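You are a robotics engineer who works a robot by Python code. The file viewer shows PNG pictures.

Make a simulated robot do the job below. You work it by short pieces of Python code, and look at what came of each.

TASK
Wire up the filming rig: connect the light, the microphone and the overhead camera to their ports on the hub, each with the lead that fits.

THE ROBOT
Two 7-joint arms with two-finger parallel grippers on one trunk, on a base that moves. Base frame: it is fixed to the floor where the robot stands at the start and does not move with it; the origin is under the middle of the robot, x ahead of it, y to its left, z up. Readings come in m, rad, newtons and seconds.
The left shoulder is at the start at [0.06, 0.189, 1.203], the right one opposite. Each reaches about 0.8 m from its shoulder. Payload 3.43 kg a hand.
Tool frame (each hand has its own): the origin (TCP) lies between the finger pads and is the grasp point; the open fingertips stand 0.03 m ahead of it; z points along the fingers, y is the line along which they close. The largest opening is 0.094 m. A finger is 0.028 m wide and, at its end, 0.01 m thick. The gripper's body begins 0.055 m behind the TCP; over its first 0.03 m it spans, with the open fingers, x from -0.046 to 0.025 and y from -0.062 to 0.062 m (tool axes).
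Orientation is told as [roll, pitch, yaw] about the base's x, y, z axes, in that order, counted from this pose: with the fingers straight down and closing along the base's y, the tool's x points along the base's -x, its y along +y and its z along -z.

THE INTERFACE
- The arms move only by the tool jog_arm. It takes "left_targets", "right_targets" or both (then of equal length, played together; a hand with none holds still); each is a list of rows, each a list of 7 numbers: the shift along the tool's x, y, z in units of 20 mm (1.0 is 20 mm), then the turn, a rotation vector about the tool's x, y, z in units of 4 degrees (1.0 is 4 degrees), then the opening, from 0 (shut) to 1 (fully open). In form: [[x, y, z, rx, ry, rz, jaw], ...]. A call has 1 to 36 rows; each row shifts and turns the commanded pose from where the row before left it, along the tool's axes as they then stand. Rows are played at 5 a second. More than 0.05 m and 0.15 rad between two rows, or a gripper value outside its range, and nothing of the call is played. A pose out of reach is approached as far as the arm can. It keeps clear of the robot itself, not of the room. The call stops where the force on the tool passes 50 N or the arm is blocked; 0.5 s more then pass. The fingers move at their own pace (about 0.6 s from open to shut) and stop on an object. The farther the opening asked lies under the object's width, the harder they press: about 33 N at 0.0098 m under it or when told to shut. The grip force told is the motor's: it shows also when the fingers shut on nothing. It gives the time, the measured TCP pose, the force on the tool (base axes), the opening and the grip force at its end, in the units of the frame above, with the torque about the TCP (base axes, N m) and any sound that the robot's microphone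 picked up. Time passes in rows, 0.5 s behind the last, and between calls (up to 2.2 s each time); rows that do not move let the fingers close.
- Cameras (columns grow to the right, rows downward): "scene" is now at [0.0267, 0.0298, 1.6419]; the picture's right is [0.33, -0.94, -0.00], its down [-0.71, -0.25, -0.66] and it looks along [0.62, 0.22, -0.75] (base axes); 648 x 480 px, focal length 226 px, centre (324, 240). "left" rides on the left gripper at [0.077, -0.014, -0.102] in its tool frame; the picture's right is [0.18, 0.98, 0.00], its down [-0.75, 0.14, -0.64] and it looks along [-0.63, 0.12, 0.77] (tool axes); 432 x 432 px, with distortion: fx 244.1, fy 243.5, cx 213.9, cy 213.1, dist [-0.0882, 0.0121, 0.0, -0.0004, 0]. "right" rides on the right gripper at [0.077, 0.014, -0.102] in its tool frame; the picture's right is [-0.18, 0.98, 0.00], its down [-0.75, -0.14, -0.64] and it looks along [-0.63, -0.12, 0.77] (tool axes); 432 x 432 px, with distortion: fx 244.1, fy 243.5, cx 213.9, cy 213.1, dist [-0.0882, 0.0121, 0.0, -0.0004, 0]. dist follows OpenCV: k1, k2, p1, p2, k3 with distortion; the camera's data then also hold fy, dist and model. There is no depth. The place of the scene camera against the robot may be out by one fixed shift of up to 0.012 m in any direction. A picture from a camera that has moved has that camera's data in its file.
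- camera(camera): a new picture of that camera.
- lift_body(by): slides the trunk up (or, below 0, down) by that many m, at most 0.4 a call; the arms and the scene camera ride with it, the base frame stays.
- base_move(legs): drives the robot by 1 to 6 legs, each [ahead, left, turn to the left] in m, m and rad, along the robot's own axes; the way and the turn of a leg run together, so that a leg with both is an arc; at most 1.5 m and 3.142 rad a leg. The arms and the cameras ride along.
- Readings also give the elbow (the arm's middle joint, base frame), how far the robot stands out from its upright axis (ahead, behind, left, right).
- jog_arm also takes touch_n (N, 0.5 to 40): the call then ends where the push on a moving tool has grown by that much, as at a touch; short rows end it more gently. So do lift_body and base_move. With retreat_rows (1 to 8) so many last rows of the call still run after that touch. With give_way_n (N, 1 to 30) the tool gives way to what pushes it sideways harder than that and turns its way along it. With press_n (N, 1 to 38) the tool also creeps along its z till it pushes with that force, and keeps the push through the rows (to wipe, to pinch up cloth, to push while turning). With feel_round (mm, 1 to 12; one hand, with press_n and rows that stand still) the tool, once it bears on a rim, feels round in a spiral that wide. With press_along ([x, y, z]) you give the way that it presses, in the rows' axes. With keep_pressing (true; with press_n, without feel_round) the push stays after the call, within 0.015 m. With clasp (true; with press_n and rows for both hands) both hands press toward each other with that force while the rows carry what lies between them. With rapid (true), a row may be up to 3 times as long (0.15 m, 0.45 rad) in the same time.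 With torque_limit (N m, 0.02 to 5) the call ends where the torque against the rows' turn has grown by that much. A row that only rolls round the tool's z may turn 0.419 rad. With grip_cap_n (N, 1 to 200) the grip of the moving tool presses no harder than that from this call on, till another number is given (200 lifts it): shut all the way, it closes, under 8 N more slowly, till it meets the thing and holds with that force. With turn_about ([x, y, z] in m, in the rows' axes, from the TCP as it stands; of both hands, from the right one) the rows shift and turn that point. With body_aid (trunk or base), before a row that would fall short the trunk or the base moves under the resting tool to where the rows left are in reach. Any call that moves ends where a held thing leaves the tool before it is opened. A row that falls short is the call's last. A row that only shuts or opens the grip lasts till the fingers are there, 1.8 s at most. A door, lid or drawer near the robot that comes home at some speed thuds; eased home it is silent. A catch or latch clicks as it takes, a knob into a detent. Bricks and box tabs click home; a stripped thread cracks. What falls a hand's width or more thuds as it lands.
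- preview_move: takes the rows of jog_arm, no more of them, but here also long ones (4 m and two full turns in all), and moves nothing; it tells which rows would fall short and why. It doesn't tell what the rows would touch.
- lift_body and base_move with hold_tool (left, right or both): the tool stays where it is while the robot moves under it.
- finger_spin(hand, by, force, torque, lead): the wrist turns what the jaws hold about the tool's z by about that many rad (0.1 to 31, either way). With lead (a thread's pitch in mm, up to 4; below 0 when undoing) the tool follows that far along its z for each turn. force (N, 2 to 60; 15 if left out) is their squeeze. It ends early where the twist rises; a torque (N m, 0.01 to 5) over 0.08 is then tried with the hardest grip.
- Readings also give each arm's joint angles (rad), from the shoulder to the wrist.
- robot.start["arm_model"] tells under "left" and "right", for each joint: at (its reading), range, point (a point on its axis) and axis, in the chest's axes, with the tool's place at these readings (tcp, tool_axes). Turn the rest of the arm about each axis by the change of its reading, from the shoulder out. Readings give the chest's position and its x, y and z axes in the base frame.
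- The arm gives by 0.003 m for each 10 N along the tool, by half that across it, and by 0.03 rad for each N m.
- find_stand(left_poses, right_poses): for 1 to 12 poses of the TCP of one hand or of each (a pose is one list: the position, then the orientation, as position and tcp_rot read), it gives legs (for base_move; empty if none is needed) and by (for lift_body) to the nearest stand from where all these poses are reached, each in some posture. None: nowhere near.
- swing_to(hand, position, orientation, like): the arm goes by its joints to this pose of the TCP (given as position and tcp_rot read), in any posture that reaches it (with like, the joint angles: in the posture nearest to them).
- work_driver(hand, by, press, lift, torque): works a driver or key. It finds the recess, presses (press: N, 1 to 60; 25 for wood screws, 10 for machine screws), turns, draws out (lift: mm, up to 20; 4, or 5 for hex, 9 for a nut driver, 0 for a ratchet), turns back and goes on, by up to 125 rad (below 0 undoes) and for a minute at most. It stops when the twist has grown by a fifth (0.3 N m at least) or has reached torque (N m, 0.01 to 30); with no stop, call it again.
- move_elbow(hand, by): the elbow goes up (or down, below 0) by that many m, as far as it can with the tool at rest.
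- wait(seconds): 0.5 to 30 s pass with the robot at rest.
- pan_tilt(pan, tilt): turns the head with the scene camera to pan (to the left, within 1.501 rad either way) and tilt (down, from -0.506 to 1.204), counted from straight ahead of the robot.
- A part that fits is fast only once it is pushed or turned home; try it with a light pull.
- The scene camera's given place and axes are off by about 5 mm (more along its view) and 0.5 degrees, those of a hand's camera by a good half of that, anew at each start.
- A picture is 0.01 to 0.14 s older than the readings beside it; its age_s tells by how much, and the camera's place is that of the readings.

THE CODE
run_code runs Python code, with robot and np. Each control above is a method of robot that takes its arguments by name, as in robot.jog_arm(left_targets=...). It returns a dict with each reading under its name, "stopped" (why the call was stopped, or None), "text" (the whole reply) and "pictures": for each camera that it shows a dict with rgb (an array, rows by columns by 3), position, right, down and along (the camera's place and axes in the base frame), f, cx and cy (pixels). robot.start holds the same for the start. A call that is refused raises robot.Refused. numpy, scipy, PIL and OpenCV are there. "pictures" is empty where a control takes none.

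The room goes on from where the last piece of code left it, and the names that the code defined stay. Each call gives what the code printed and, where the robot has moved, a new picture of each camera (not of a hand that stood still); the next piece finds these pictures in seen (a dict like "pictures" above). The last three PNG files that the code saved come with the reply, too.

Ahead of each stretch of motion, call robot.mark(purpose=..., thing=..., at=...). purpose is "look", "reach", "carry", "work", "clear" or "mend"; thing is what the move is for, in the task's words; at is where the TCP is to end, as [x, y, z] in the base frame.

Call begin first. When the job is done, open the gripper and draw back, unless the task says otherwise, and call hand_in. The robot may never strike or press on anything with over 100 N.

Request:
begin()

```text
The code runs in /workdir/runs/start0.
time_s: 0.0
left_position: [0.5103, 0.229, 0.9645]
left_tcp_rot: [-0.001, 0.002, 0.0]
left_force: [-0.1, -0.5, 0.4]
left_torque: [0.03, 0.01, -0.02]
left_opening: 0.0942
left_grip_force: 0.0
left_joint angles: [0.089, 0.822, 0.143, 1.569, 0.0, 0.607, -0.089]
left_elbow: [0.3237, 0.2108, 1.3751]
right_position: [0.3278, -0.1278, 0.9479]
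right_tcp_rot: [0.0, 0.001, 0.001]
right_force: [-0.2, 0.1, 0.1]
right_torque: [-0.01, 0.02, -0.06]
right_opening: 0.0939
right_grip_force: 0.0
right_joint angles: [-0.229, 0.377, 0.55, 2.101, -0.002, 0.112, 0.23]
right_elbow: [0.2608, -0.1429, 1.4186]
trunk travel left (down, up): [-0.775, 0.215]
robot x, y, heading: [-0.001, -0.004, -0.006]
stands out: [0.556, 0.23, 0.291, 0.267]
chest position: [0.0014, 0.0005, 1.202]
chest axes: [[1.0, 0.0, -0.0019], [0.0, 1.0, -0.0003], [0.0019, 0.0003, 1.0]]
head pan, tilt: [0.337, 0.848]
at 0 s; pictures: scene, right, left
```

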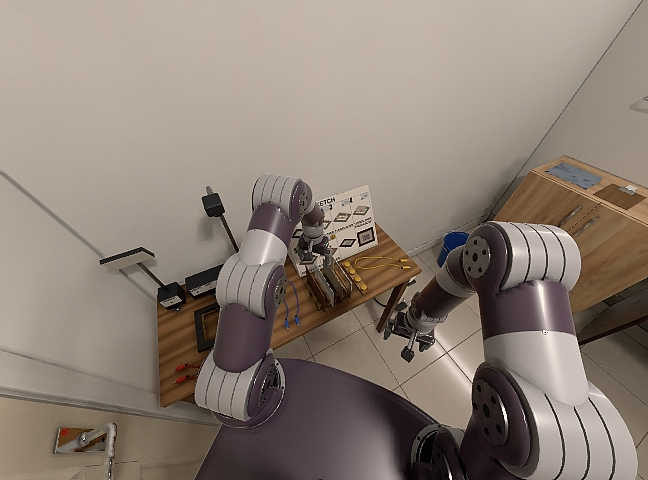

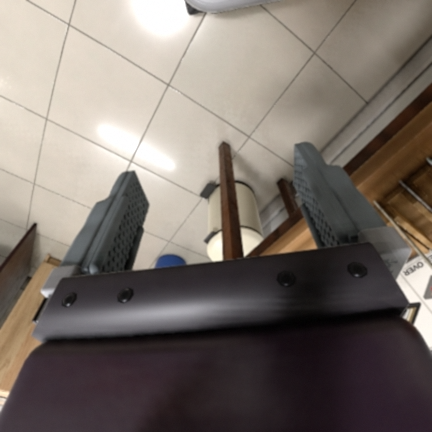

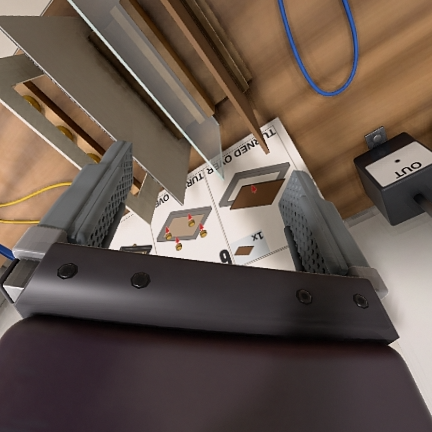

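```python
from PIL import Image
import cv2, json
print(robot.start.keys())
print(robot.start['arm_model'])
P=robot.start['pictures']
for k,v in P.items():
    print(k,{a:b for a,b in v.items() if a!='rgb'})
def crop(p,box,s,name):
    im=Image.fromarray(np.asarray(p['rgb']).astype('uint8')).crop(box)
    im=im.resize((im.width*s,im.height*s),Image.LANCZOS); im.save(name)
crop(P['scene'],(90,160,440,420),4,'a.png')
```

```text
dict_keys(['stopped', 'text', 'time_s', 'left_position', 'left_tcp_rot', 'left_force', 'left_torque', 'left_opening', 'left_grip_force', 'left_joint angles', 'left_elbow', 'right_position', 'right_tcp_rot', 'right_force', 'right_torque', 'right_opening', 'right_grip_force', 'right_joint angles', 'right_elbow', 'trunk travel left (down, up)', 'robot x, y, heading', 'stands out', 'chest position', 'chest axes', 'head pan, tilt', 'pictures', 'arm_model'])
{'left': {'at': [0.08866, 0.82118, 0.14242, 1.56923, 0.00017, 0.60807, -0.08884], 'range': [[-2.25147, 2.25147], [-0.31416, 2.70526], [-0.45379, 1.65806], [0.03491, 2.56563], [-2.86234, 2.86234], [-2.00713, 0.95993], [-3.00197, 3.00197]], 'point': [[0.0579, 0.1885, -0.0994], [0.0577, 0.1884, 0.0006], [0.1733, 0.1987, 0.109], [0.3228, 0.212, 0.1714], [0.4005, 0.2189, 0.1204], [0.5056, 0.2283, -0.0303], [0.5057, 0.2283, -0.1003]], 'axis': [[-0.0019, -0.0003, 1.0], [-0.0886, 0.9961, 0.0002], [-0.0886, 0.9961, 0.0002], [-0.0886, 0.9961, 0.0002], [-0.5712, -0.051, 0.8192], [-0.0887, 0.9961, 0.0001], [-0.0026, -0.0004, 1.0]], 'slides': [False, False, False, False, False, False, False], 'tcp': [0.5061, 0.2283, -0.2353], 'tool_axes': [[-1.0, 0.0001, -0.0026], [0.0001, 1.0, 0.0004], [0.0026, 0.0004, -1.0]]}, 'right': {'at': [-0.22829, 0.37769, 0.54926, 2.10207, -0.00122, 0.1117, 0.22951], 'range': [[-2.25147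, 2.25147], [-0.31416, 2.70526], [-0.45379, 1.65806], [0.03491, 2.56563], [-2.86234, 2.86234], [-2.00713, 0.95993], [-3.00197, 3.00197]], 'point': [[0.0579, -0.1892, -0.0996], [0.0577, -0.1892, 0.0004], [0.1145, -0.176, 0.1481], [0.2583, -0.1426, 0.216], [0.3015, -0.1326, 0.1339], [0.322, -0.1278, -0.0488], [0.3222, -0.1278, -0.1188]], 'axis': [[0.0019, 0.0003, -1.0], [-0.2264, 0.974, -0.0001], [-0.2264, 0.974, -0.0001], [-0.2264, 0.974, -0.0001], [0.1112, 0.0258, -0.9935], [-0.2276, 0.9738, -0.0002], [0.0027, 0.0004, -1.0]], 'slides': [False, False, False, False, False, False, False], 'tcp': [0.3225, -0.1278, -0.2538], 'tool_axes': [[-1.0, 0.0, -0.0027], [0.0, 1.0, 0.0004], [0.0027, 0.0004, -1.0]]}}
scene {'position': array([0.0267, 0.0298, 1.6419]), 'right': array([ 3.298e-01, -9.440e-01, -3.000e-04]), 'down': array([-0.7089, -0.2475, -0.6605]), 'along': array([ 0.6235,  0.2181, -0.7508]), 'f': 226.1, 'cx': 324.0, 'cy': 240.0, 'age_s': 0.047}
right {'position': array([ 0.2498, -0.1123,  1.0491]), 'right': array([1.836e-01, 9.830e-01, 1.000e-04]), 'down': array([ 0.7538, -0.1408,  0.6418]), 'along': array([ 0.631 , -0.1177, -0.7668]), 'f': 244.1, 'cx': 213.9, 'cy': 213.1, 'fy': 243.5, 'dist': array([-0.0882,  0.0121,  0.    , -0.0004,  0.    ]), 'model': 'radial', 'age_s': 0.03}
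left {'position': array([0.4332, 0.2147, 1.0657]), 'right': array([-1.846e-01,  9.828e-01, -9.000e-04]), 'down': array([0.7543, 0.1423, 0.6409]), 'along': array([ 0.6301,  0.1176, -0.7676]), 'f': 244.1, 'cx': 213.9, 'cy': 213.1, 'fy': 243.5, 'dist': array([-0.0882,  0.0121,  0.    , -0.0004,  0.    ]), 'model': 'radial', 'age_s': 0.024}
at 0 s; pictures: a.png
```

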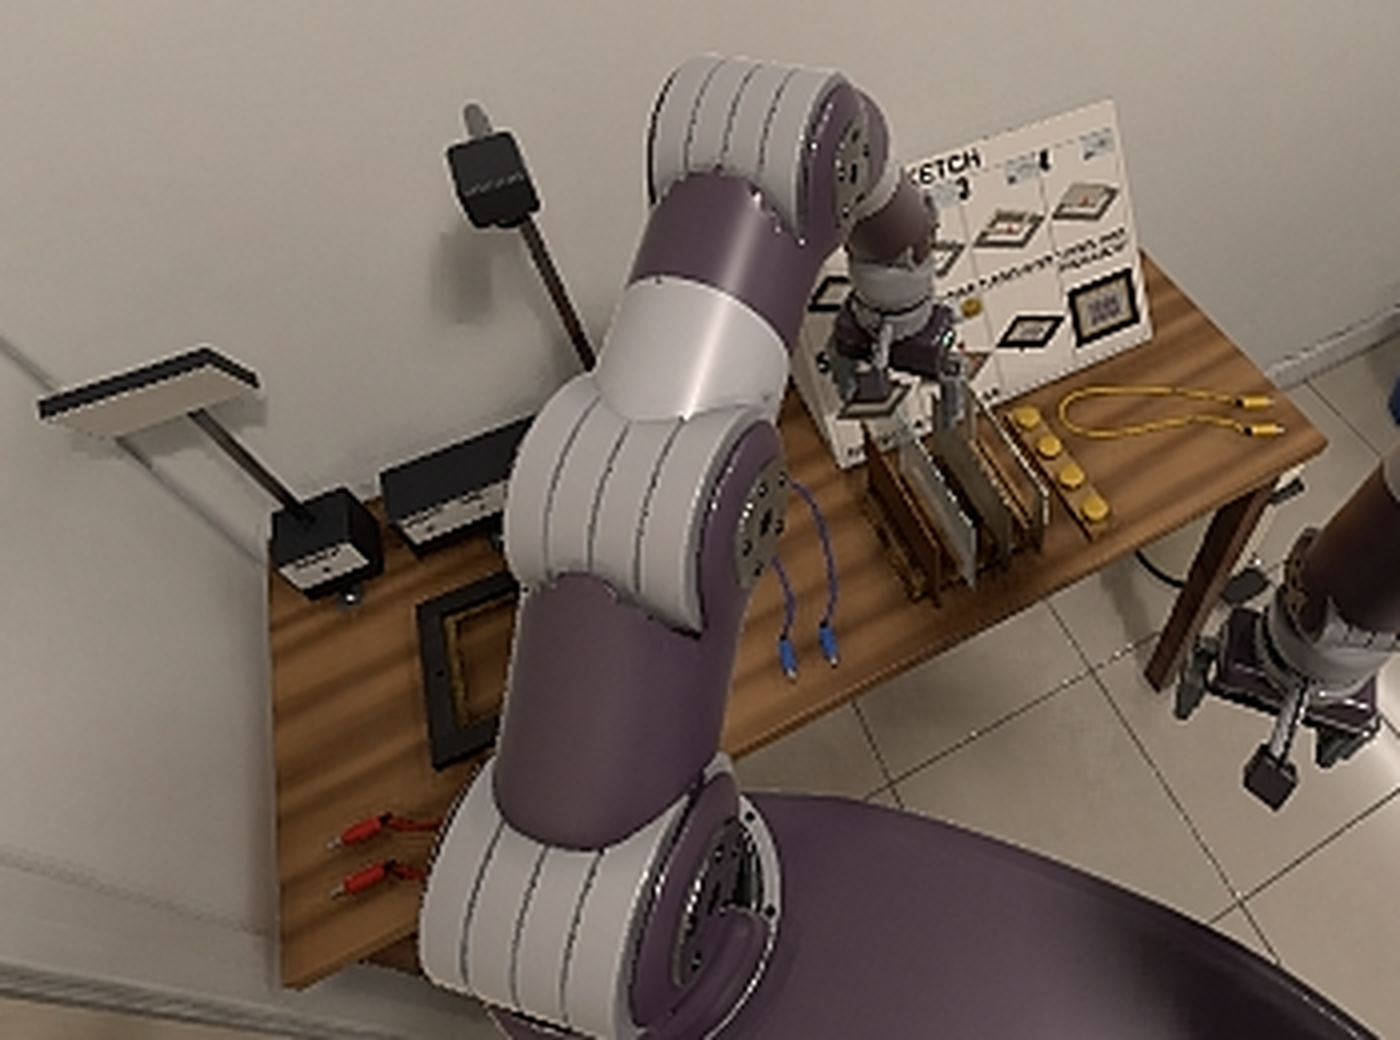

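```python
from scipy.spatial.transform import Rotation as Rot
def ray(p,u,v):
    if 'dist' in p:
        K=np.array([[p['f'],0,p['cx']],[0,p['fy'],p['cy']],[0,0,1.]])
        x,y=cv2.undistortPointsIter(np.array([[[u,v]]],float),K,np.array(p['dist'],float),None,None,(3,100,1e-9))[0,0]
    else:
        x=(u-p['cx'])/p['f']; y=(v-p['cy'])/p['f']
    d=np.array(p['right'])*x+np.array(p['down'])*y+np.array(p['along'])
    return np.array(p['position'],float),d/np.linalg.norm(d)
def onz(p,u,v,z):
    o,d=ray(p,u,v); return o+d*(z-o[2])/d[2]
def proj(p,X):
    X=np.atleast_2d(X)-np.array(p['position'])
    z=X@np.array(p['along']); x=X@np.array(p['right'])/z; y=X@np.array(p['down'])/z
    if 'dist' in p:
        k1,k2,p1,p2,k3=p['dist']; r2=x*x+y*y; f=1+k1*r2+k2*r2*r2+k3*r2**3
        x,y=x*f+2*p1*x*y+p2*(r2+2*x*x), y*f+p1*(r2+2*y*y)+2*p2*x*y
        return np.c_[x*p['f']+p['cx'],y*p['fy']+p['cy']]
    return np.c_[x*p['f']+p['cx'],y*p['f']+p['cy']]
def tri(obs):
    A=np.zeros((3,3));b=np.zeros(3);rs=[]
    for p,u,v in obs:
        o,d=ray(p,u,v);M=np.eye(3)-np.outer(d,d);A+=M;b+=M@o;rs.append((o,d))
    X=np.linalg.solve(A,b)
    return X,[np.linalg.norm(np.cross(X-o,d)) for o,d in rs]
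np.set_printoptions(precision=4,suppress=True)
crop(P['left'],(0,0,432,432),3,'b.png')
crop(P['right'],(0,0,432,432),3,'c.png')
# board's lower left corner
print(tri([(P['scene'],90+843/4,160+468/4),(P['left'],278,118)]))
```

```text
(array([0.5207, 0.3162, 0.7459]), [np.float64(0.00013770651641999344), np.float64(0.00013770651642008486)])
at 0 s; pictures: b.png, c.png
```

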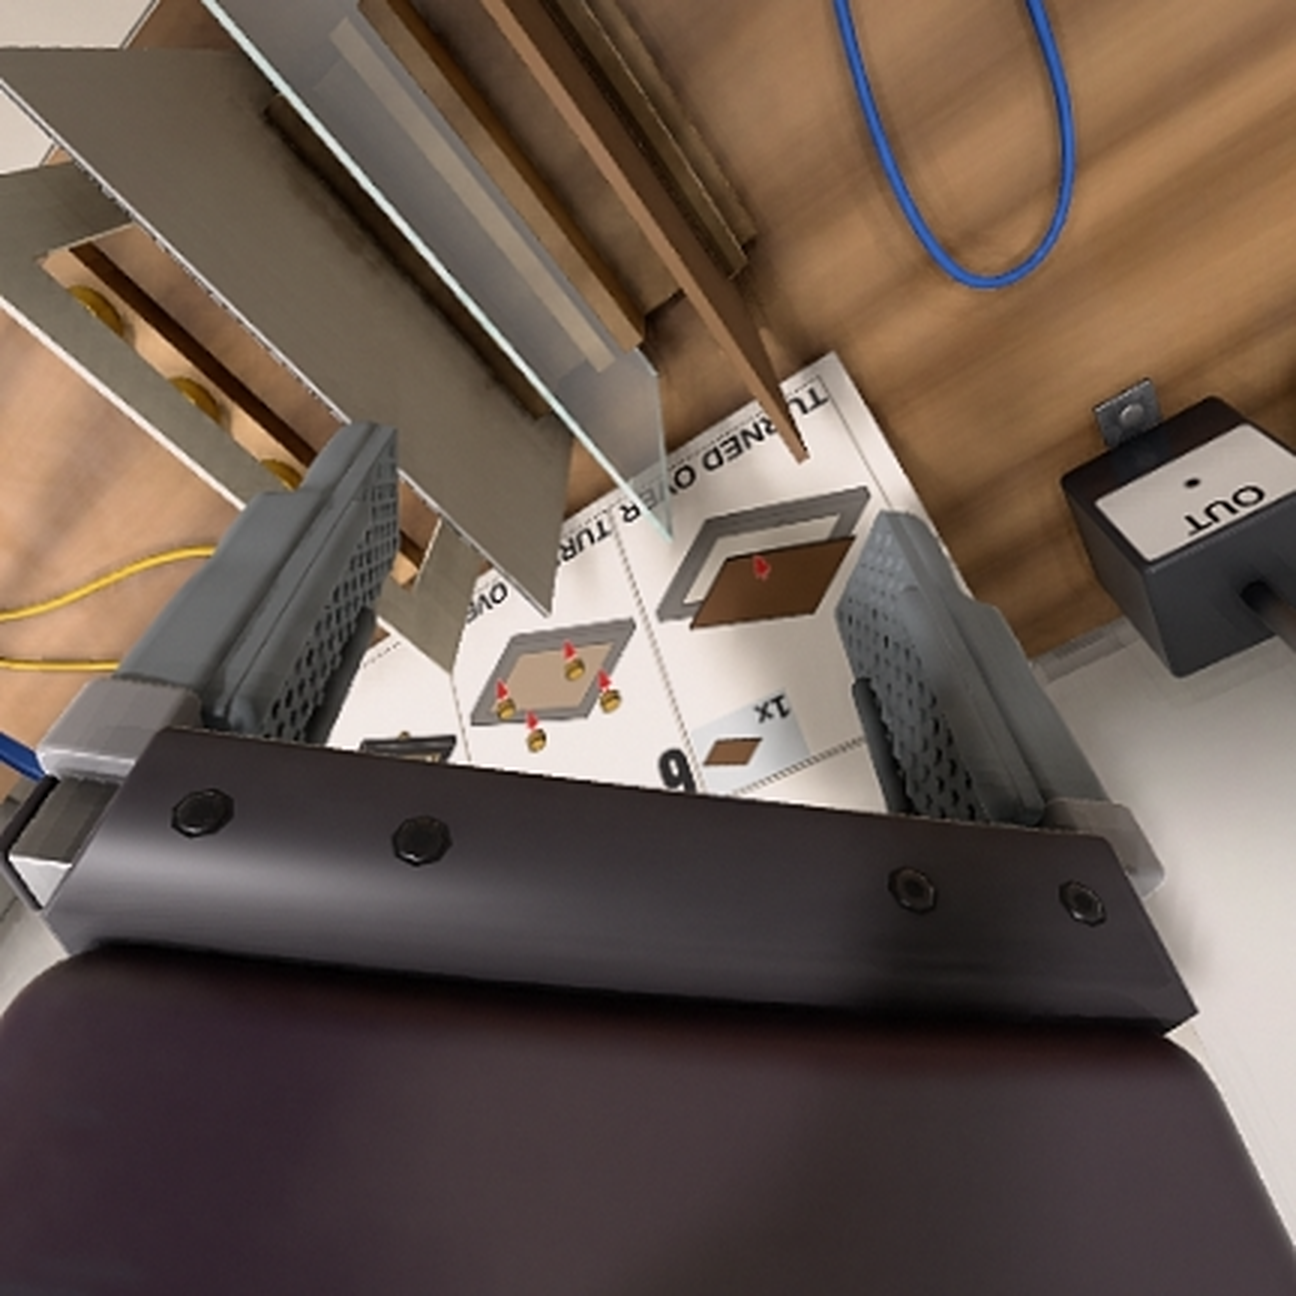

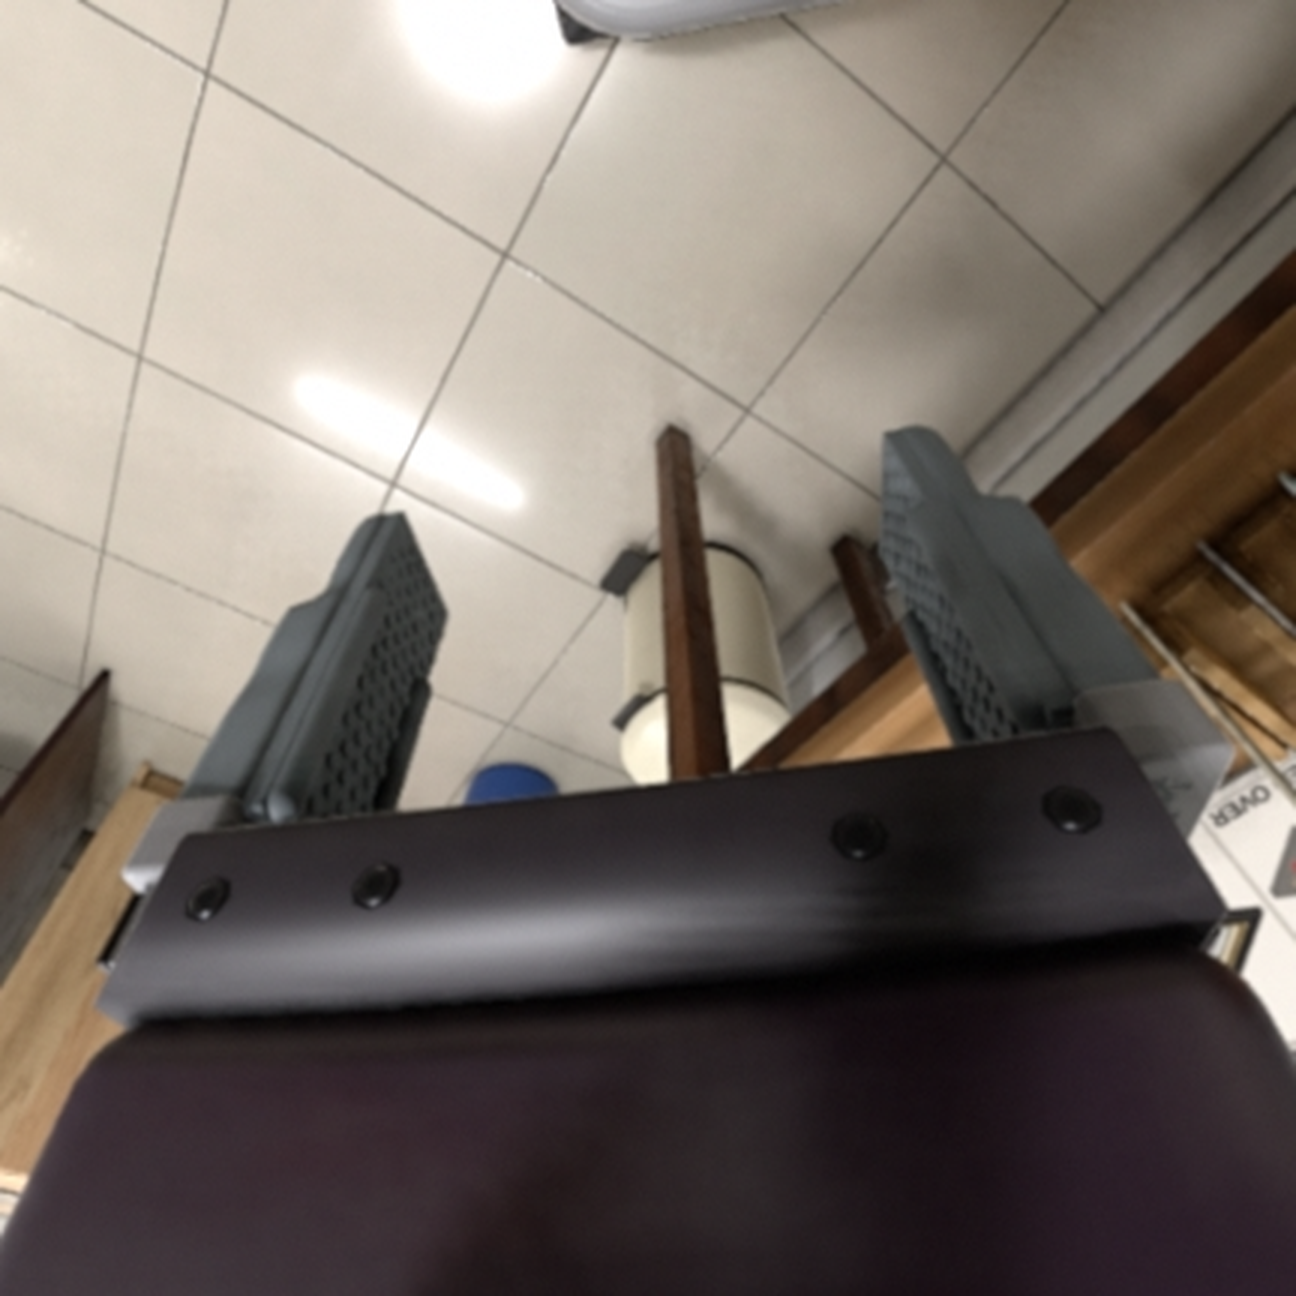

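```python
S=P['scene']
def s4(x,y,z=0.745): return onz(S,90+x/4,160+y/4,z)
for n,(x,y) in dict(c_near_left=(285,985),c_near_right=(1328,440),c_far_right=(1142,252),far_left=(268,560),red1=(365,830),red2=(365,878),blue1=(788,655),blue2=(828,642),yel1=(1253,403),yel2=(1265,430),light_tab=(348,598),hub_l=(418,555),frame1=(418,605),frame2=(437,768),rack=(915,600),rack2=(1040,550),edge=(760,748)).items():
    print(n,s4(x,y))
L=P['left']
print('tab',onz(L,1130/3,413/3,0.745),'blue loop',onz(L,990/3,283/3,0.748))
```

```text
c_near_left [-0.0713  0.549   0.745 ]
c_near_right [ 0.7459 -0.2097  0.745 ]
c_far_right [0.9885 0.0575 0.745 ]
far_left [0.2125 0.8529 0.745 ]
red1 [0.0391 0.5685 0.745 ]
red2 [0.0096 0.542  0.745 ]
blue1 [0.3033 0.2829 0.745 ]
blue2 [0.3285 0.2506 0.745 ]
yel1 [ 0.7717 -0.1199  0.745 ]
yel2 [ 0.7359 -0.1379  0.745 ]
light_tab [0.2065 0.7406 0.745 ]
hub_l [0.2702 0.7052 0.745 ]
frame1 [0.2243 0.6667 0.745 ]
frame2 [0.1019 0.5427 0.745 ]
rack [0.3988 0.1832 0.745 ]
rack2 [0.4964 0.0753 0.745 ]
edge [0.2155 0.2699 0.745 ]
tab [0.5169 0.4644 0.745 ] blue loop [0.478  0.3695 0.748 ]
at 0 s; pictures: none, as the robot has not moved
```

```python
TH=np.radians(47.1)
U=np.array([np.cos(TH),np.sin(TH),0]);V=np.array([-np.sin(TH),np.cos(TH),0]);Z=np.array([0,0,1.])
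def T(X): X=np.asarray(X); return np.array([X@U,X@V,X[2]])
def B(u,v,z): return U*u+V*v+Z*z
print(proj(S,[B(0.73,-0.063,z) for z in (0.745,0.8,0.9,1.0,1.1)]))
for n,(x,y) in dict(head=(495,180),poletop=(525,220),polelow=(592,368),lighthead=(150,395),lighttop=(200,412),lightlow=(300,515),boardtop=(1112,100)).items():
    print(n,[T(s4(x,y,z)) for z in (0.8,0.9,1.0,1.1,1.2)])
for n,(x,y,) in dict(pane1=(802,460),glass=(668,540),card=(548,615),mat=(452,675)).items():
    print(n,[T(onz(L,x/3,y/3,z)) for z in (0.85,0.9)])
print(tri([(S,90+975/4,160+530/4),(L,0,0)]))
```

```text
[[269.2093 263.0984]
 [267.0608 256.2159]
 [262.6906 242.2161]
 [257.595  225.8926]
 [251.577  206.6145]]
head [array([1.2276, 0.0898, 0.8   ]), array([1.0866, 0.0792, 0.9   ]), array([0.9455, 0.0686, 1.    ]), array([0.8044, 0.058 , 1.1   ]), array([0.6634, 0.0475, 1.2   ])]
poletop [array([1.1207, 0.0688, 0.8   ]), array([0.9923, 0.0607, 0.9   ]), array([0.864 , 0.0526, 1.    ]), array([0.7356, 0.0445, 1.1   ]), array([0.6072, 0.0364, 1.2   ])]
polelow [array([0.8185, 0.0507, 0.8   ]), array([0.7261, 0.0448, 0.9   ]), array([0.6336, 0.0388, 1.    ]), array([0.5411, 0.0329, 1.1   ]), array([0.4486, 0.027 , 1.2   ])]
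lighthead [array([1.0175, 0.5122, 0.8   ]), array([0.9014, 0.4515, 0.9   ]), array([0.7853, 0.3907, 1.    ]), array([0.6692, 0.3299, 1.1   ]), array([0.5531, 0.2692, 1.2   ])]
lighttop [array([0.9632, 0.4609, 0.8   ]), array([0.8536, 0.4062, 0.9   ]), array([0.7439, 0.3516, 1.    ]), array([0.6342, 0.2969, 1.1   ]), array([0.5246, 0.2423, 1.2   ])]
lightlow [array([0.7655, 0.3676, 0.8   ]), array([0.6793, 0.324 , 0.9   ]), array([0.5931, 0.2805, 1.    ]), array([0.5069, 0.2369, 1.1   ]), array([0.4208, 0.1933, 1.2   ])]
boardtop [array([ 0.9741, -0.8062,  0.8   ]), array([ 0.8631, -0.7104,  0.9   ]), array([ 0.7522, -0.6145,  1.    ]), array([ 0.6412, -0.5187,  1.1   ]), array([ 0.5303, -0.4228,  1.2   ])]
pane1 [array([ 0.567 , -0.1923,  0.85  ]), array([ 0.5404, -0.1874,  0.9   ])]
glass [array([ 0.5663, -0.2445,  0.85  ]), array([ 0.5398, -0.2275,  0.9   ])]
card [array([ 0.5666, -0.2995,  0.85  ]), array([ 0.54  , -0.2698,  0.9   ])]
mat [array([ 0.5667, -0.351 ,  0.85  ]), array([ 0.5401, -0.3093,  0.9   ])]
(array([0.4249, 0.119 , 0.9146]), [np.float64(0.01764762406331757), np.float64(0.017647624063317602)])
at 0 s; pictures: none, as the robot has not moved
```

```python
robot.mark(purpose="reach",thing="the leads and the filming rig",at=list(B(0.51,0.229,0.9645)))
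r=robot.base_move(legs=[[0,0,TH+0.006]])
print(r['text'])
r=robot.pan_tilt(pan=0.05,tilt=0.9)
print(r['text'])
```

```text
time_s: 2.5
left_position: [0.1708, 0.532, 0.9651]
left_tcp_rot: [0.0, 0.002, 0.835]
left_force: [0.4, -0.3, 0.0]
left_torque: [-0.01, -0.05, 0.0]
left_opening: 0.0942
left_grip_force: 0.0
left_joint angles: [0.089, 0.822, 0.141, 1.567, 0.002, 0.609, -0.091]
left_elbow: [0.06, 0.3847, 1.3726]
right_position: [0.3132, 0.157, 0.9477]
right_tcp_rot: [-0.002, 0.003, 0.836]
right_force: [0.1, -0.6, -0.9]
right_torque: [0.03, 0.02, 0.03]
right_opening: 0.0939
right_grip_force: 0.0
right_joint angles: [-0.229, 0.377, 0.548, 2.101, -0.005, 0.115, 0.234]
right_elbow: [0.2807, 0.0976, 1.4171]
trunk travel left (down, up): [-0.775, 0.215]
robot x, y, heading: [0.0013, -0.001, 0.834]
stands out: [0.556, 0.243, 0.291, 0.267]
chest position: [0.0003, 0.0015, 1.2024]
chest axes: [[0.6701, 0.7423, -0.0018], [-0.7423, 0.6701, -0.0007], [0.0007, 0.0018, 1.0]]
head pan, tilt: [0.337, 0.848]
time_s: 3.7
left_position: [0.172, 0.5318, 0.9652]
left_tcp_rot: [0.001, 0.0, 0.835]
left_force: [-0.3, 0.0, -0.1]
left_torque: [0.01, 0.02, 0.01]
left_opening: 0.0942
left_grip_force: 0.1
left_joint angles: [0.089, 0.822, 0.141, 1.567, 0.0, 0.611, -0.089]
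left_elbow: [0.059, 0.3836, 1.3713]
right_position: [0.3128, 0.1559, 0.9479]
right_tcp_rot: [-0.001, 0.003, 0.836]
right_force: [1.0, -0.1, 0.0]
right_torque: [0.02, -0.02, 0.01]
right_opening: 0.0939
right_grip_force: 0.1
right_joint angles: [-0.229, 0.377, 0.548, 2.101, -0.002, 0.113, 0.23]
right_elbow: [0.2839, 0.0965, 1.42]
trunk travel left (down, up): [-0.775, 0.215]
robot x, y, heading: [0.0014, -0.001, 0.834]
stands out: [0.556, 0.243, 0.291, 0.267]
chest position: [0.0006, 0.0013, 1.2024]
chest axes: [[0.671, 0.7414, -0.0019], [-0.7414, 0.671, -0.0004], [0.001, 0.0016, 1.0]]
head pan, tilt: [0.051, 0.902]
at 4 s; pictures: scene, right, left
```

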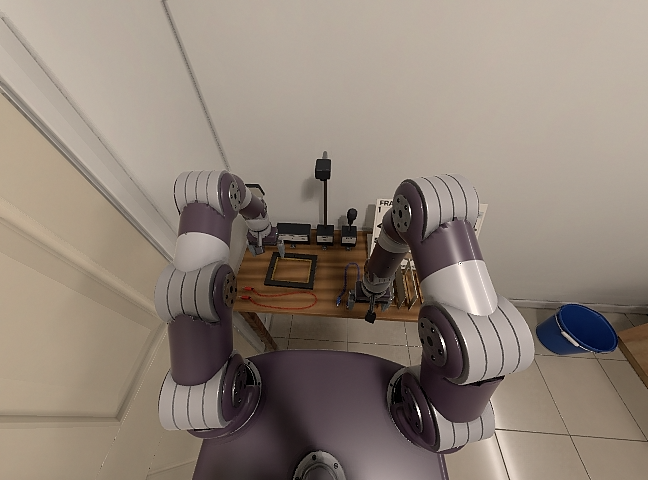

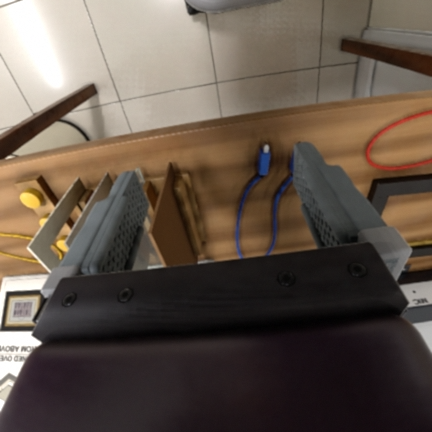

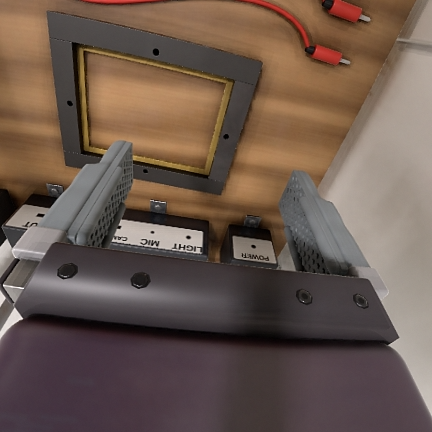

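```python
V1=dict(seen)
def crop(p,box,s,name,rot=False):
    im=Image.fromarray(np.asarray(p['rgb']).astype('uint8')).crop(box)
    im=im.resize((int(im.width*s),int(im.height*s)),Image.BICUBIC)
    if rot: im=im.rotate(180)
    im.save(name)
crop(V1['scene'],(220,140,440,330),6,'a.png')
crop(V1['left'],(0,0,432,290),3.5,'b.png')
crop(V1['right'],(180,80,432,330),5,'c.png')
```

```text
at 4 s; pictures: a.png, b.png, c.png
```

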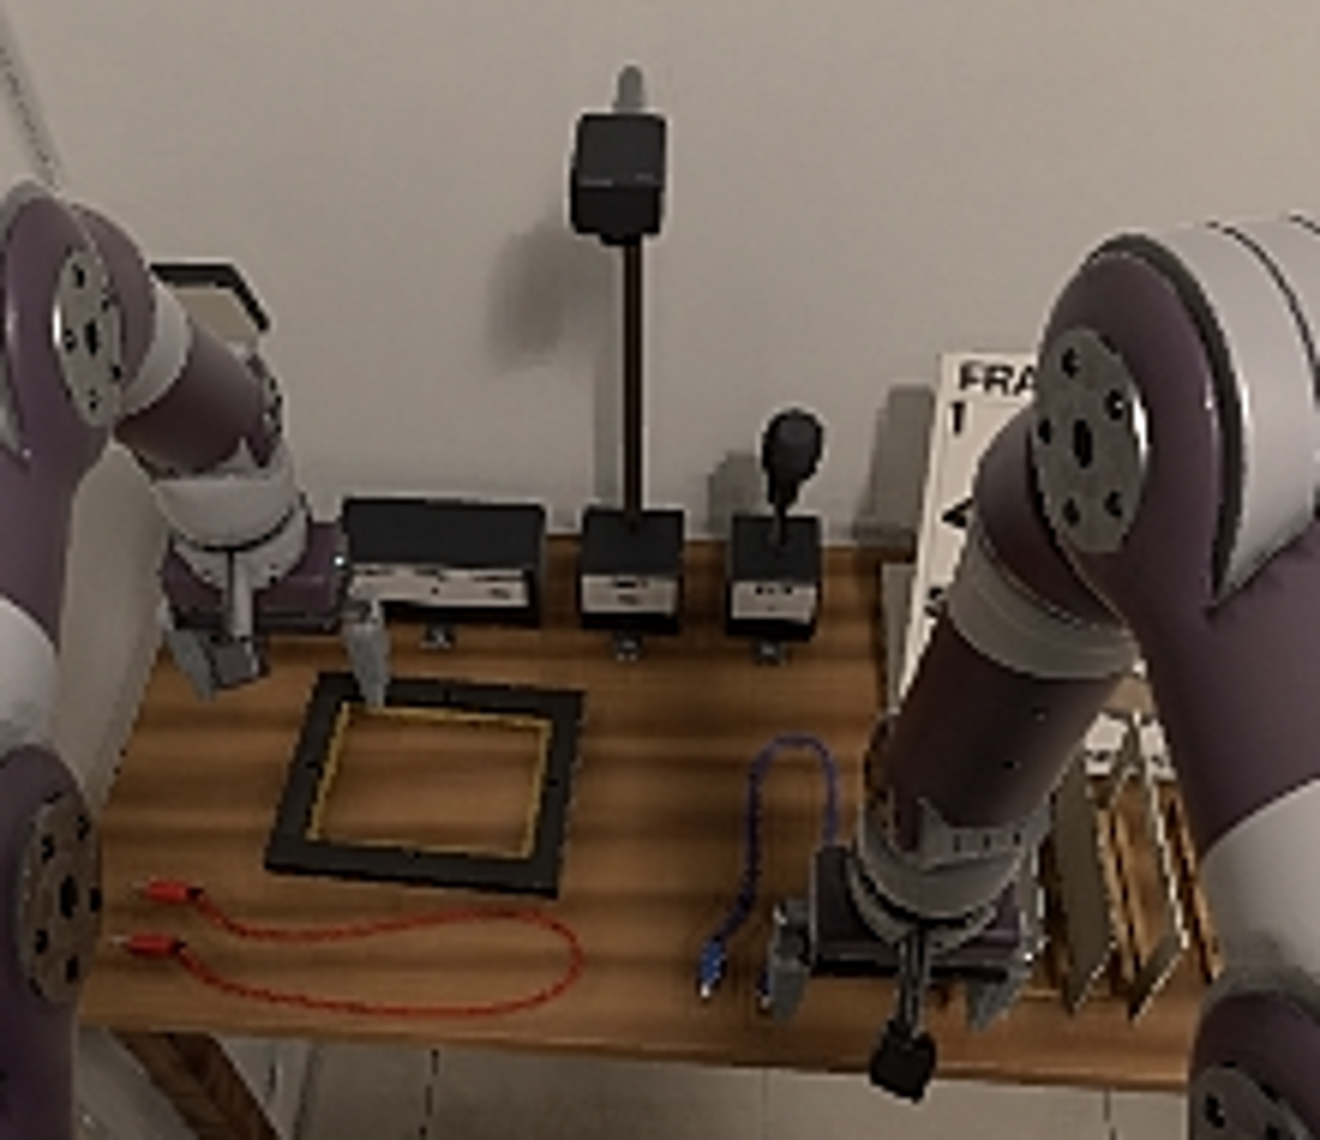

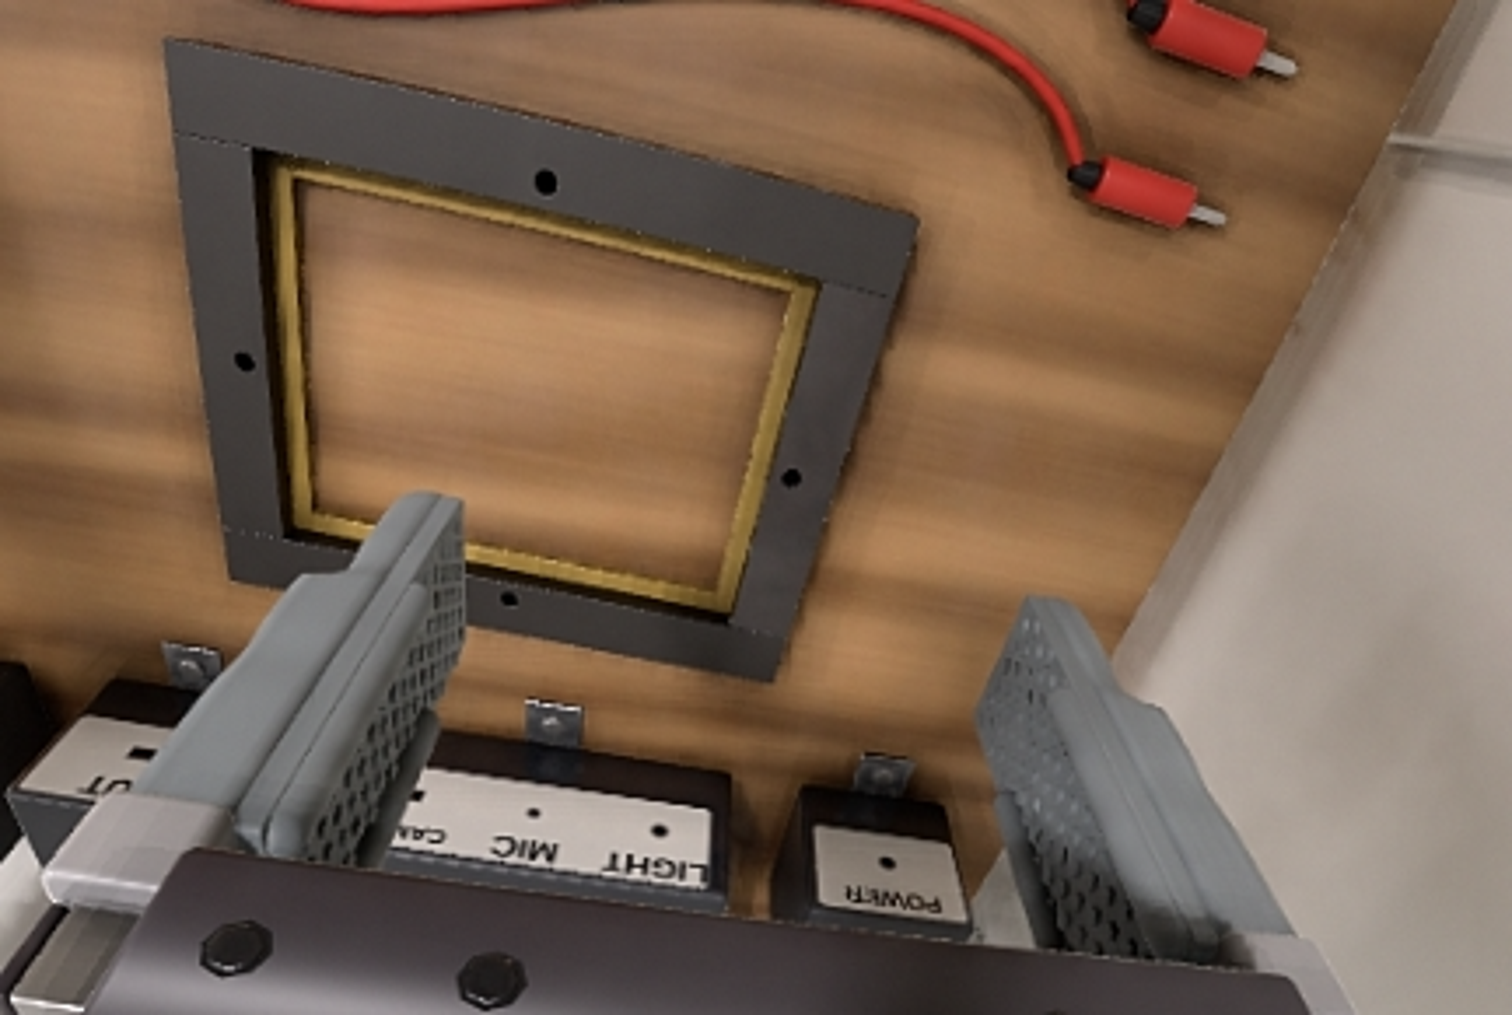

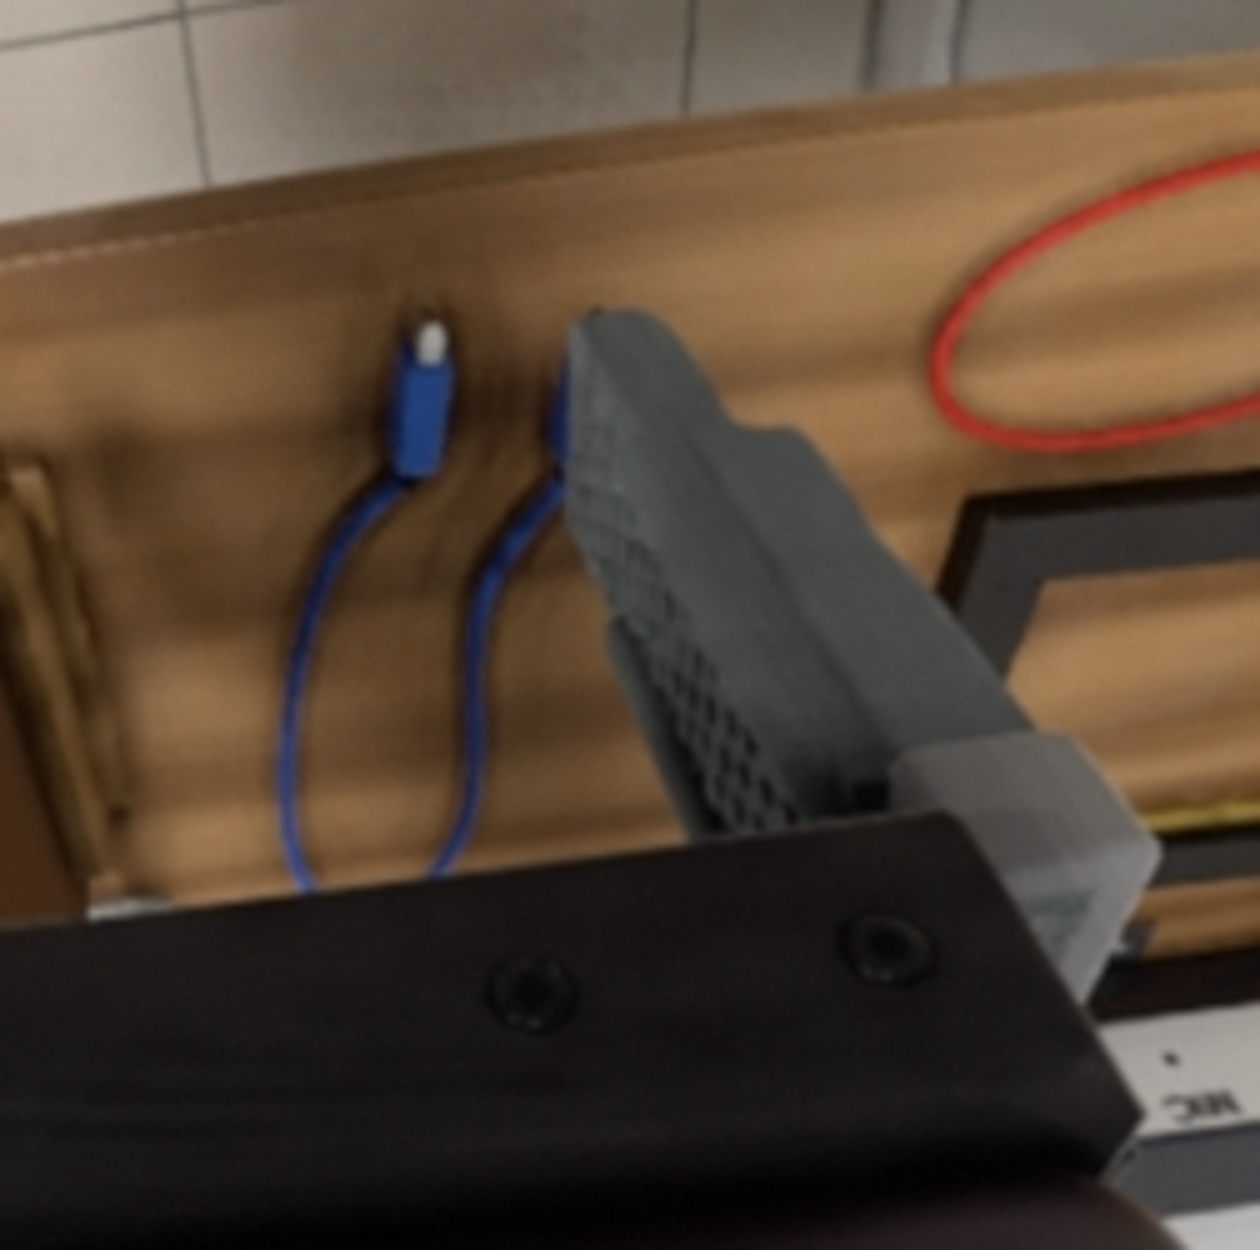

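```python
def ortho(p,u0,u1,v0,v1,z,res,name=None,grid=0.01):
    us=np.arange(u1,u0,-res); vs=np.arange(v1,v0,-res)
    uu,vv=np.meshgrid(us,vs,indexing='ij')
    X=uu.reshape(-1,1)*U+vv.reshape(-1,1)*V+z*Z
    q=proj(p,X).astype('float32').reshape(len(us),len(vs),2)
    im=cv2.remap(np.asarray(p['rgb']).astype('uint8'),q[...,0]-OFF,q[...,1]-OFF,cv2.INTER_CUBIC)
    if grid:
        for g in np.arange(np.ceil(u0/grid),u1/grid):
            y=int(round((u1-g*grid)/res)); cv2.line(im,(0,y),(8,y),(255,255,255),1); cv2.putText(im,'%.3f'%(g*grid),(10,y+4),0,0.35,(255,255,255),1)
        for g in np.arange(np.ceil(v0/grid),v1/grid):
            x=int(round((v1-g*grid)/res)); cv2.line(im,(x,0),(x,8),(255,255,255),1); cv2.putText(im,'%.3f'%(g*grid),(x-18,20),0,0.35,(255,255,255),1)
    if name: Image.fromarray(im).save(name)
    return im
OFF=0.0
a=ortho(V1['left'],0.39,0.50,0.30,0.42,0.752,0.0002)
b=ortho(V1['right'],0.37,0.48,-0.10,0.02,0.752,0.0002)
Image.fromarray(np.hstack([a[:550,:600],b[:550,:600]])).save('a.png')
ortho(V1['left'],0.40,0.85,-0.05,0.45,0.745,0.0004,'b.png',grid=0.05)
ortho(P['scene'],0.33,0.65,-0.75,-0.1,0.748,0.0005,'c.png',grid=0.05);
```

```text
at 4 s; pictures: a.png, b.png, c.png
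```

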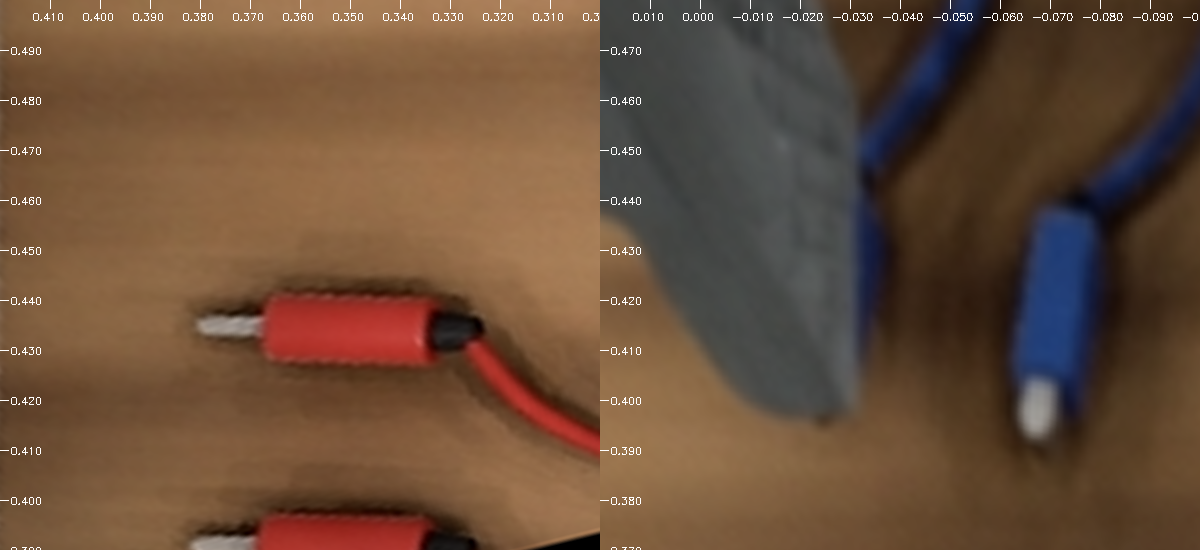

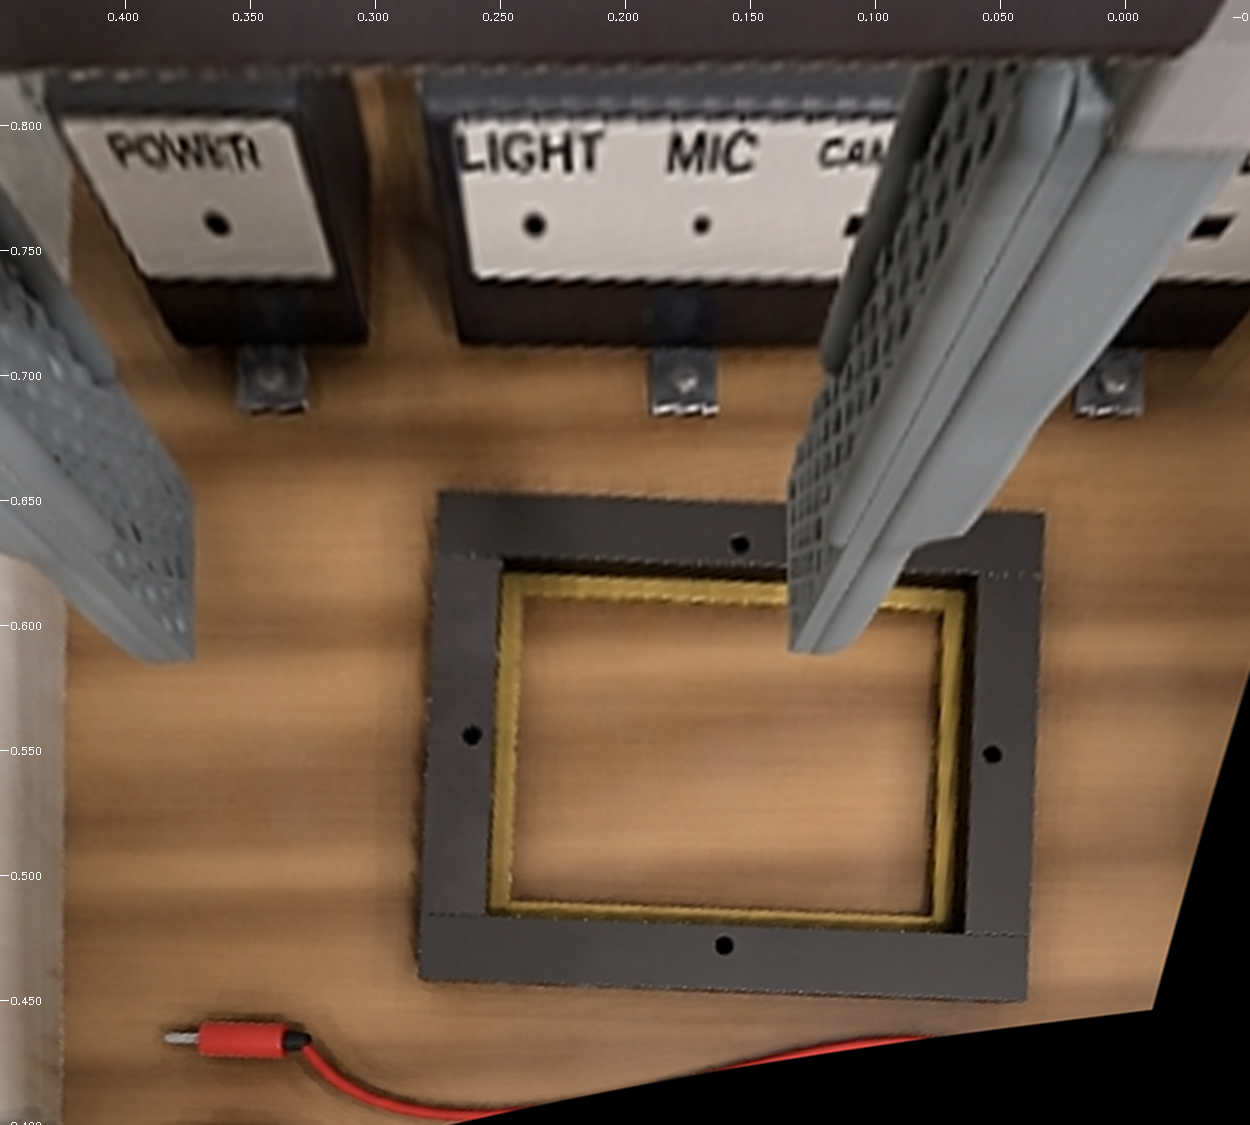

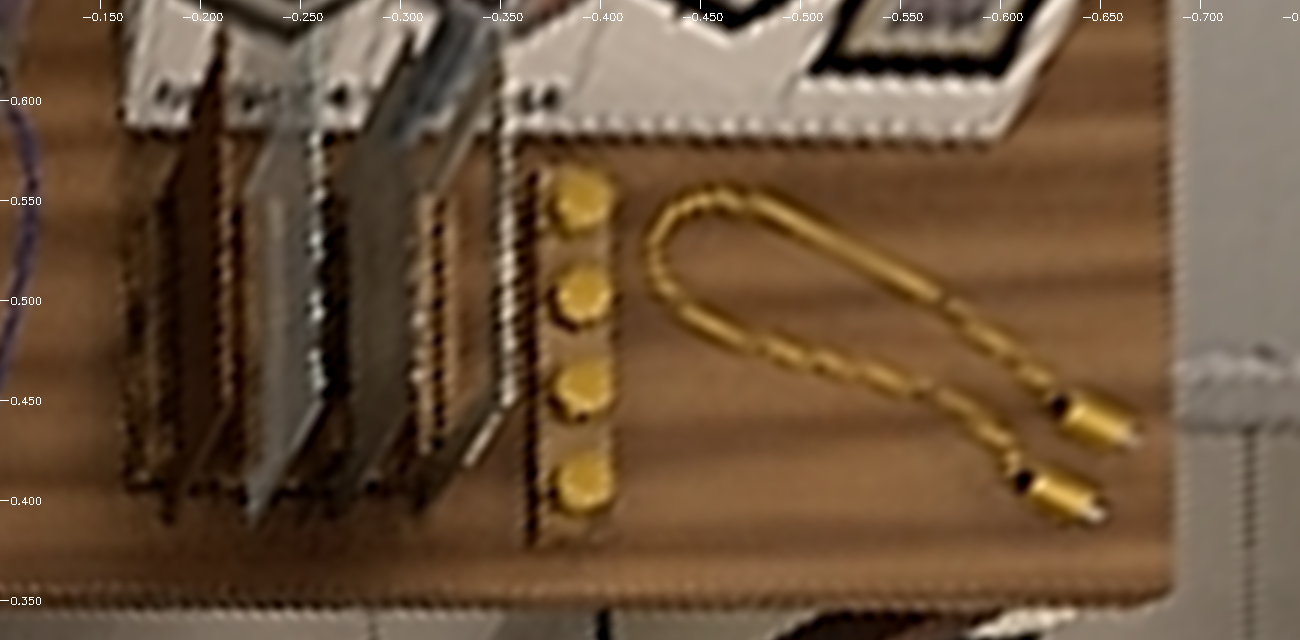

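```python
S1=V1['scene']
def s6(x,y,z=0.745): return T(onz(S1,220+x/6-0.5,140+y/6-0.5,z))
for n,(x,y) in dict(hubtab=(438,635),camtab=(627,645),mictab=(770,650),hubr=(540,622),loop=(795,738),blue1=(712,968),red1=(168,891),red2=(152,945),fr1=(583,692),fr2=(556,893),fr3=(265,866)).items():
    print(n,s6(x,y))
def onu(p,a,b,u):
    o,d=ray(p,a,b); return T(o+d*(u-o@U)/(d@U))
for n,(x,y) in dict(poletop=(630,70),camfront_top=(615,183),camfront_bot=(615,235),camback=(622,115),mic=(793,440),micbase=(778,545),light=(240,265)).items():
    print(n,[onu(S1,220+x/6-.5,140+y/6-.5,u) for u in (0.65,0.7,0.745)])
L1=V1['left']
print(T(L1['position']),T(V1['right']['position']),T(S1['position']),T(P['left']['position']))
for n,(x,y) in dict(power=(887,861),light=(659,830),mic=(534,813),camout=(143,752)).items():
    print(n,onu(L1,x/3.5-.5,y/3.5-.5,0.712))
print('micout',onu(P['left'],1192/3-.5,483/3-.5,0.712), T(onz(P['left'],1130/3-.5,413/3-.5,0.747)))
```

```text
hubtab [0.6853 0.2025 0.745 ]
camtab [0.685  0.0469 0.745 ]
mictab [ 0.6874 -0.0696  0.745 ]
hubr [0.704  0.1203 0.745 ]
loop [ 0.6039 -0.0889  0.745 ]
blue1 [ 0.4122 -0.0293  0.745 ]
red1 [0.4453 0.3614 0.745 ]
red2 [0.4041 0.3613 0.745 ]
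fr1 [0.6364 0.0789 0.745 ]
fr2 [0.4615 0.0836 0.745 ]
fr3 [0.4693 0.2965 0.745 ]
poletop [array([0.65  , 0.0434, 1.2722]), array([0.7   , 0.0464, 1.2429]), array([0.745 , 0.0492, 1.2165])]
camfront_top [array([0.65  , 0.0512, 1.2069]), array([0.7   , 0.0549, 1.1723]), array([0.745 , 0.0583, 1.1412])]
camfront_bot [array([0.65  , 0.0515, 1.1735]), array([0.7   , 0.0552, 1.1363]), array([0.745 , 0.0585, 1.1027])]
camback [array([0.65  , 0.0474, 1.2473]), array([0.7   , 0.0508, 1.216 ]), array([0.745 , 0.0538, 1.1878])]
mic [array([ 0.65  , -0.0613,  1.0217]), array([ 0.7   , -0.0666,  0.9723]), array([ 0.745 , -0.0714,  0.9277])]
micbase [array([ 0.65  , -0.0607,  0.919 ]), array([ 0.7   , -0.066 ,  0.8613]), array([ 0.745 , -0.0708,  0.8094])]
light [array([0.65  , 0.2686, 1.1423]), array([0.7   , 0.2898, 1.1026]), array([0.745 , 0.3089, 1.0668])]
[0.4313 0.22   1.0665] [ 0.2515 -0.1105  1.0496] [0.0279 0.0052 1.6371] [ 0.4522 -0.1712  1.0657]
power [0.712  0.3421 0.791 ]
light [0.712  0.2336 0.7913]
mic [0.712  0.1769 0.7918]
camout [0.712 0.002 0.79 ]
micout [ 0.712  -0.0603  0.7845] [ 0.6893 -0.0636  0.747 ]
at 4 s; pictures: none, as the robot has not moved
```

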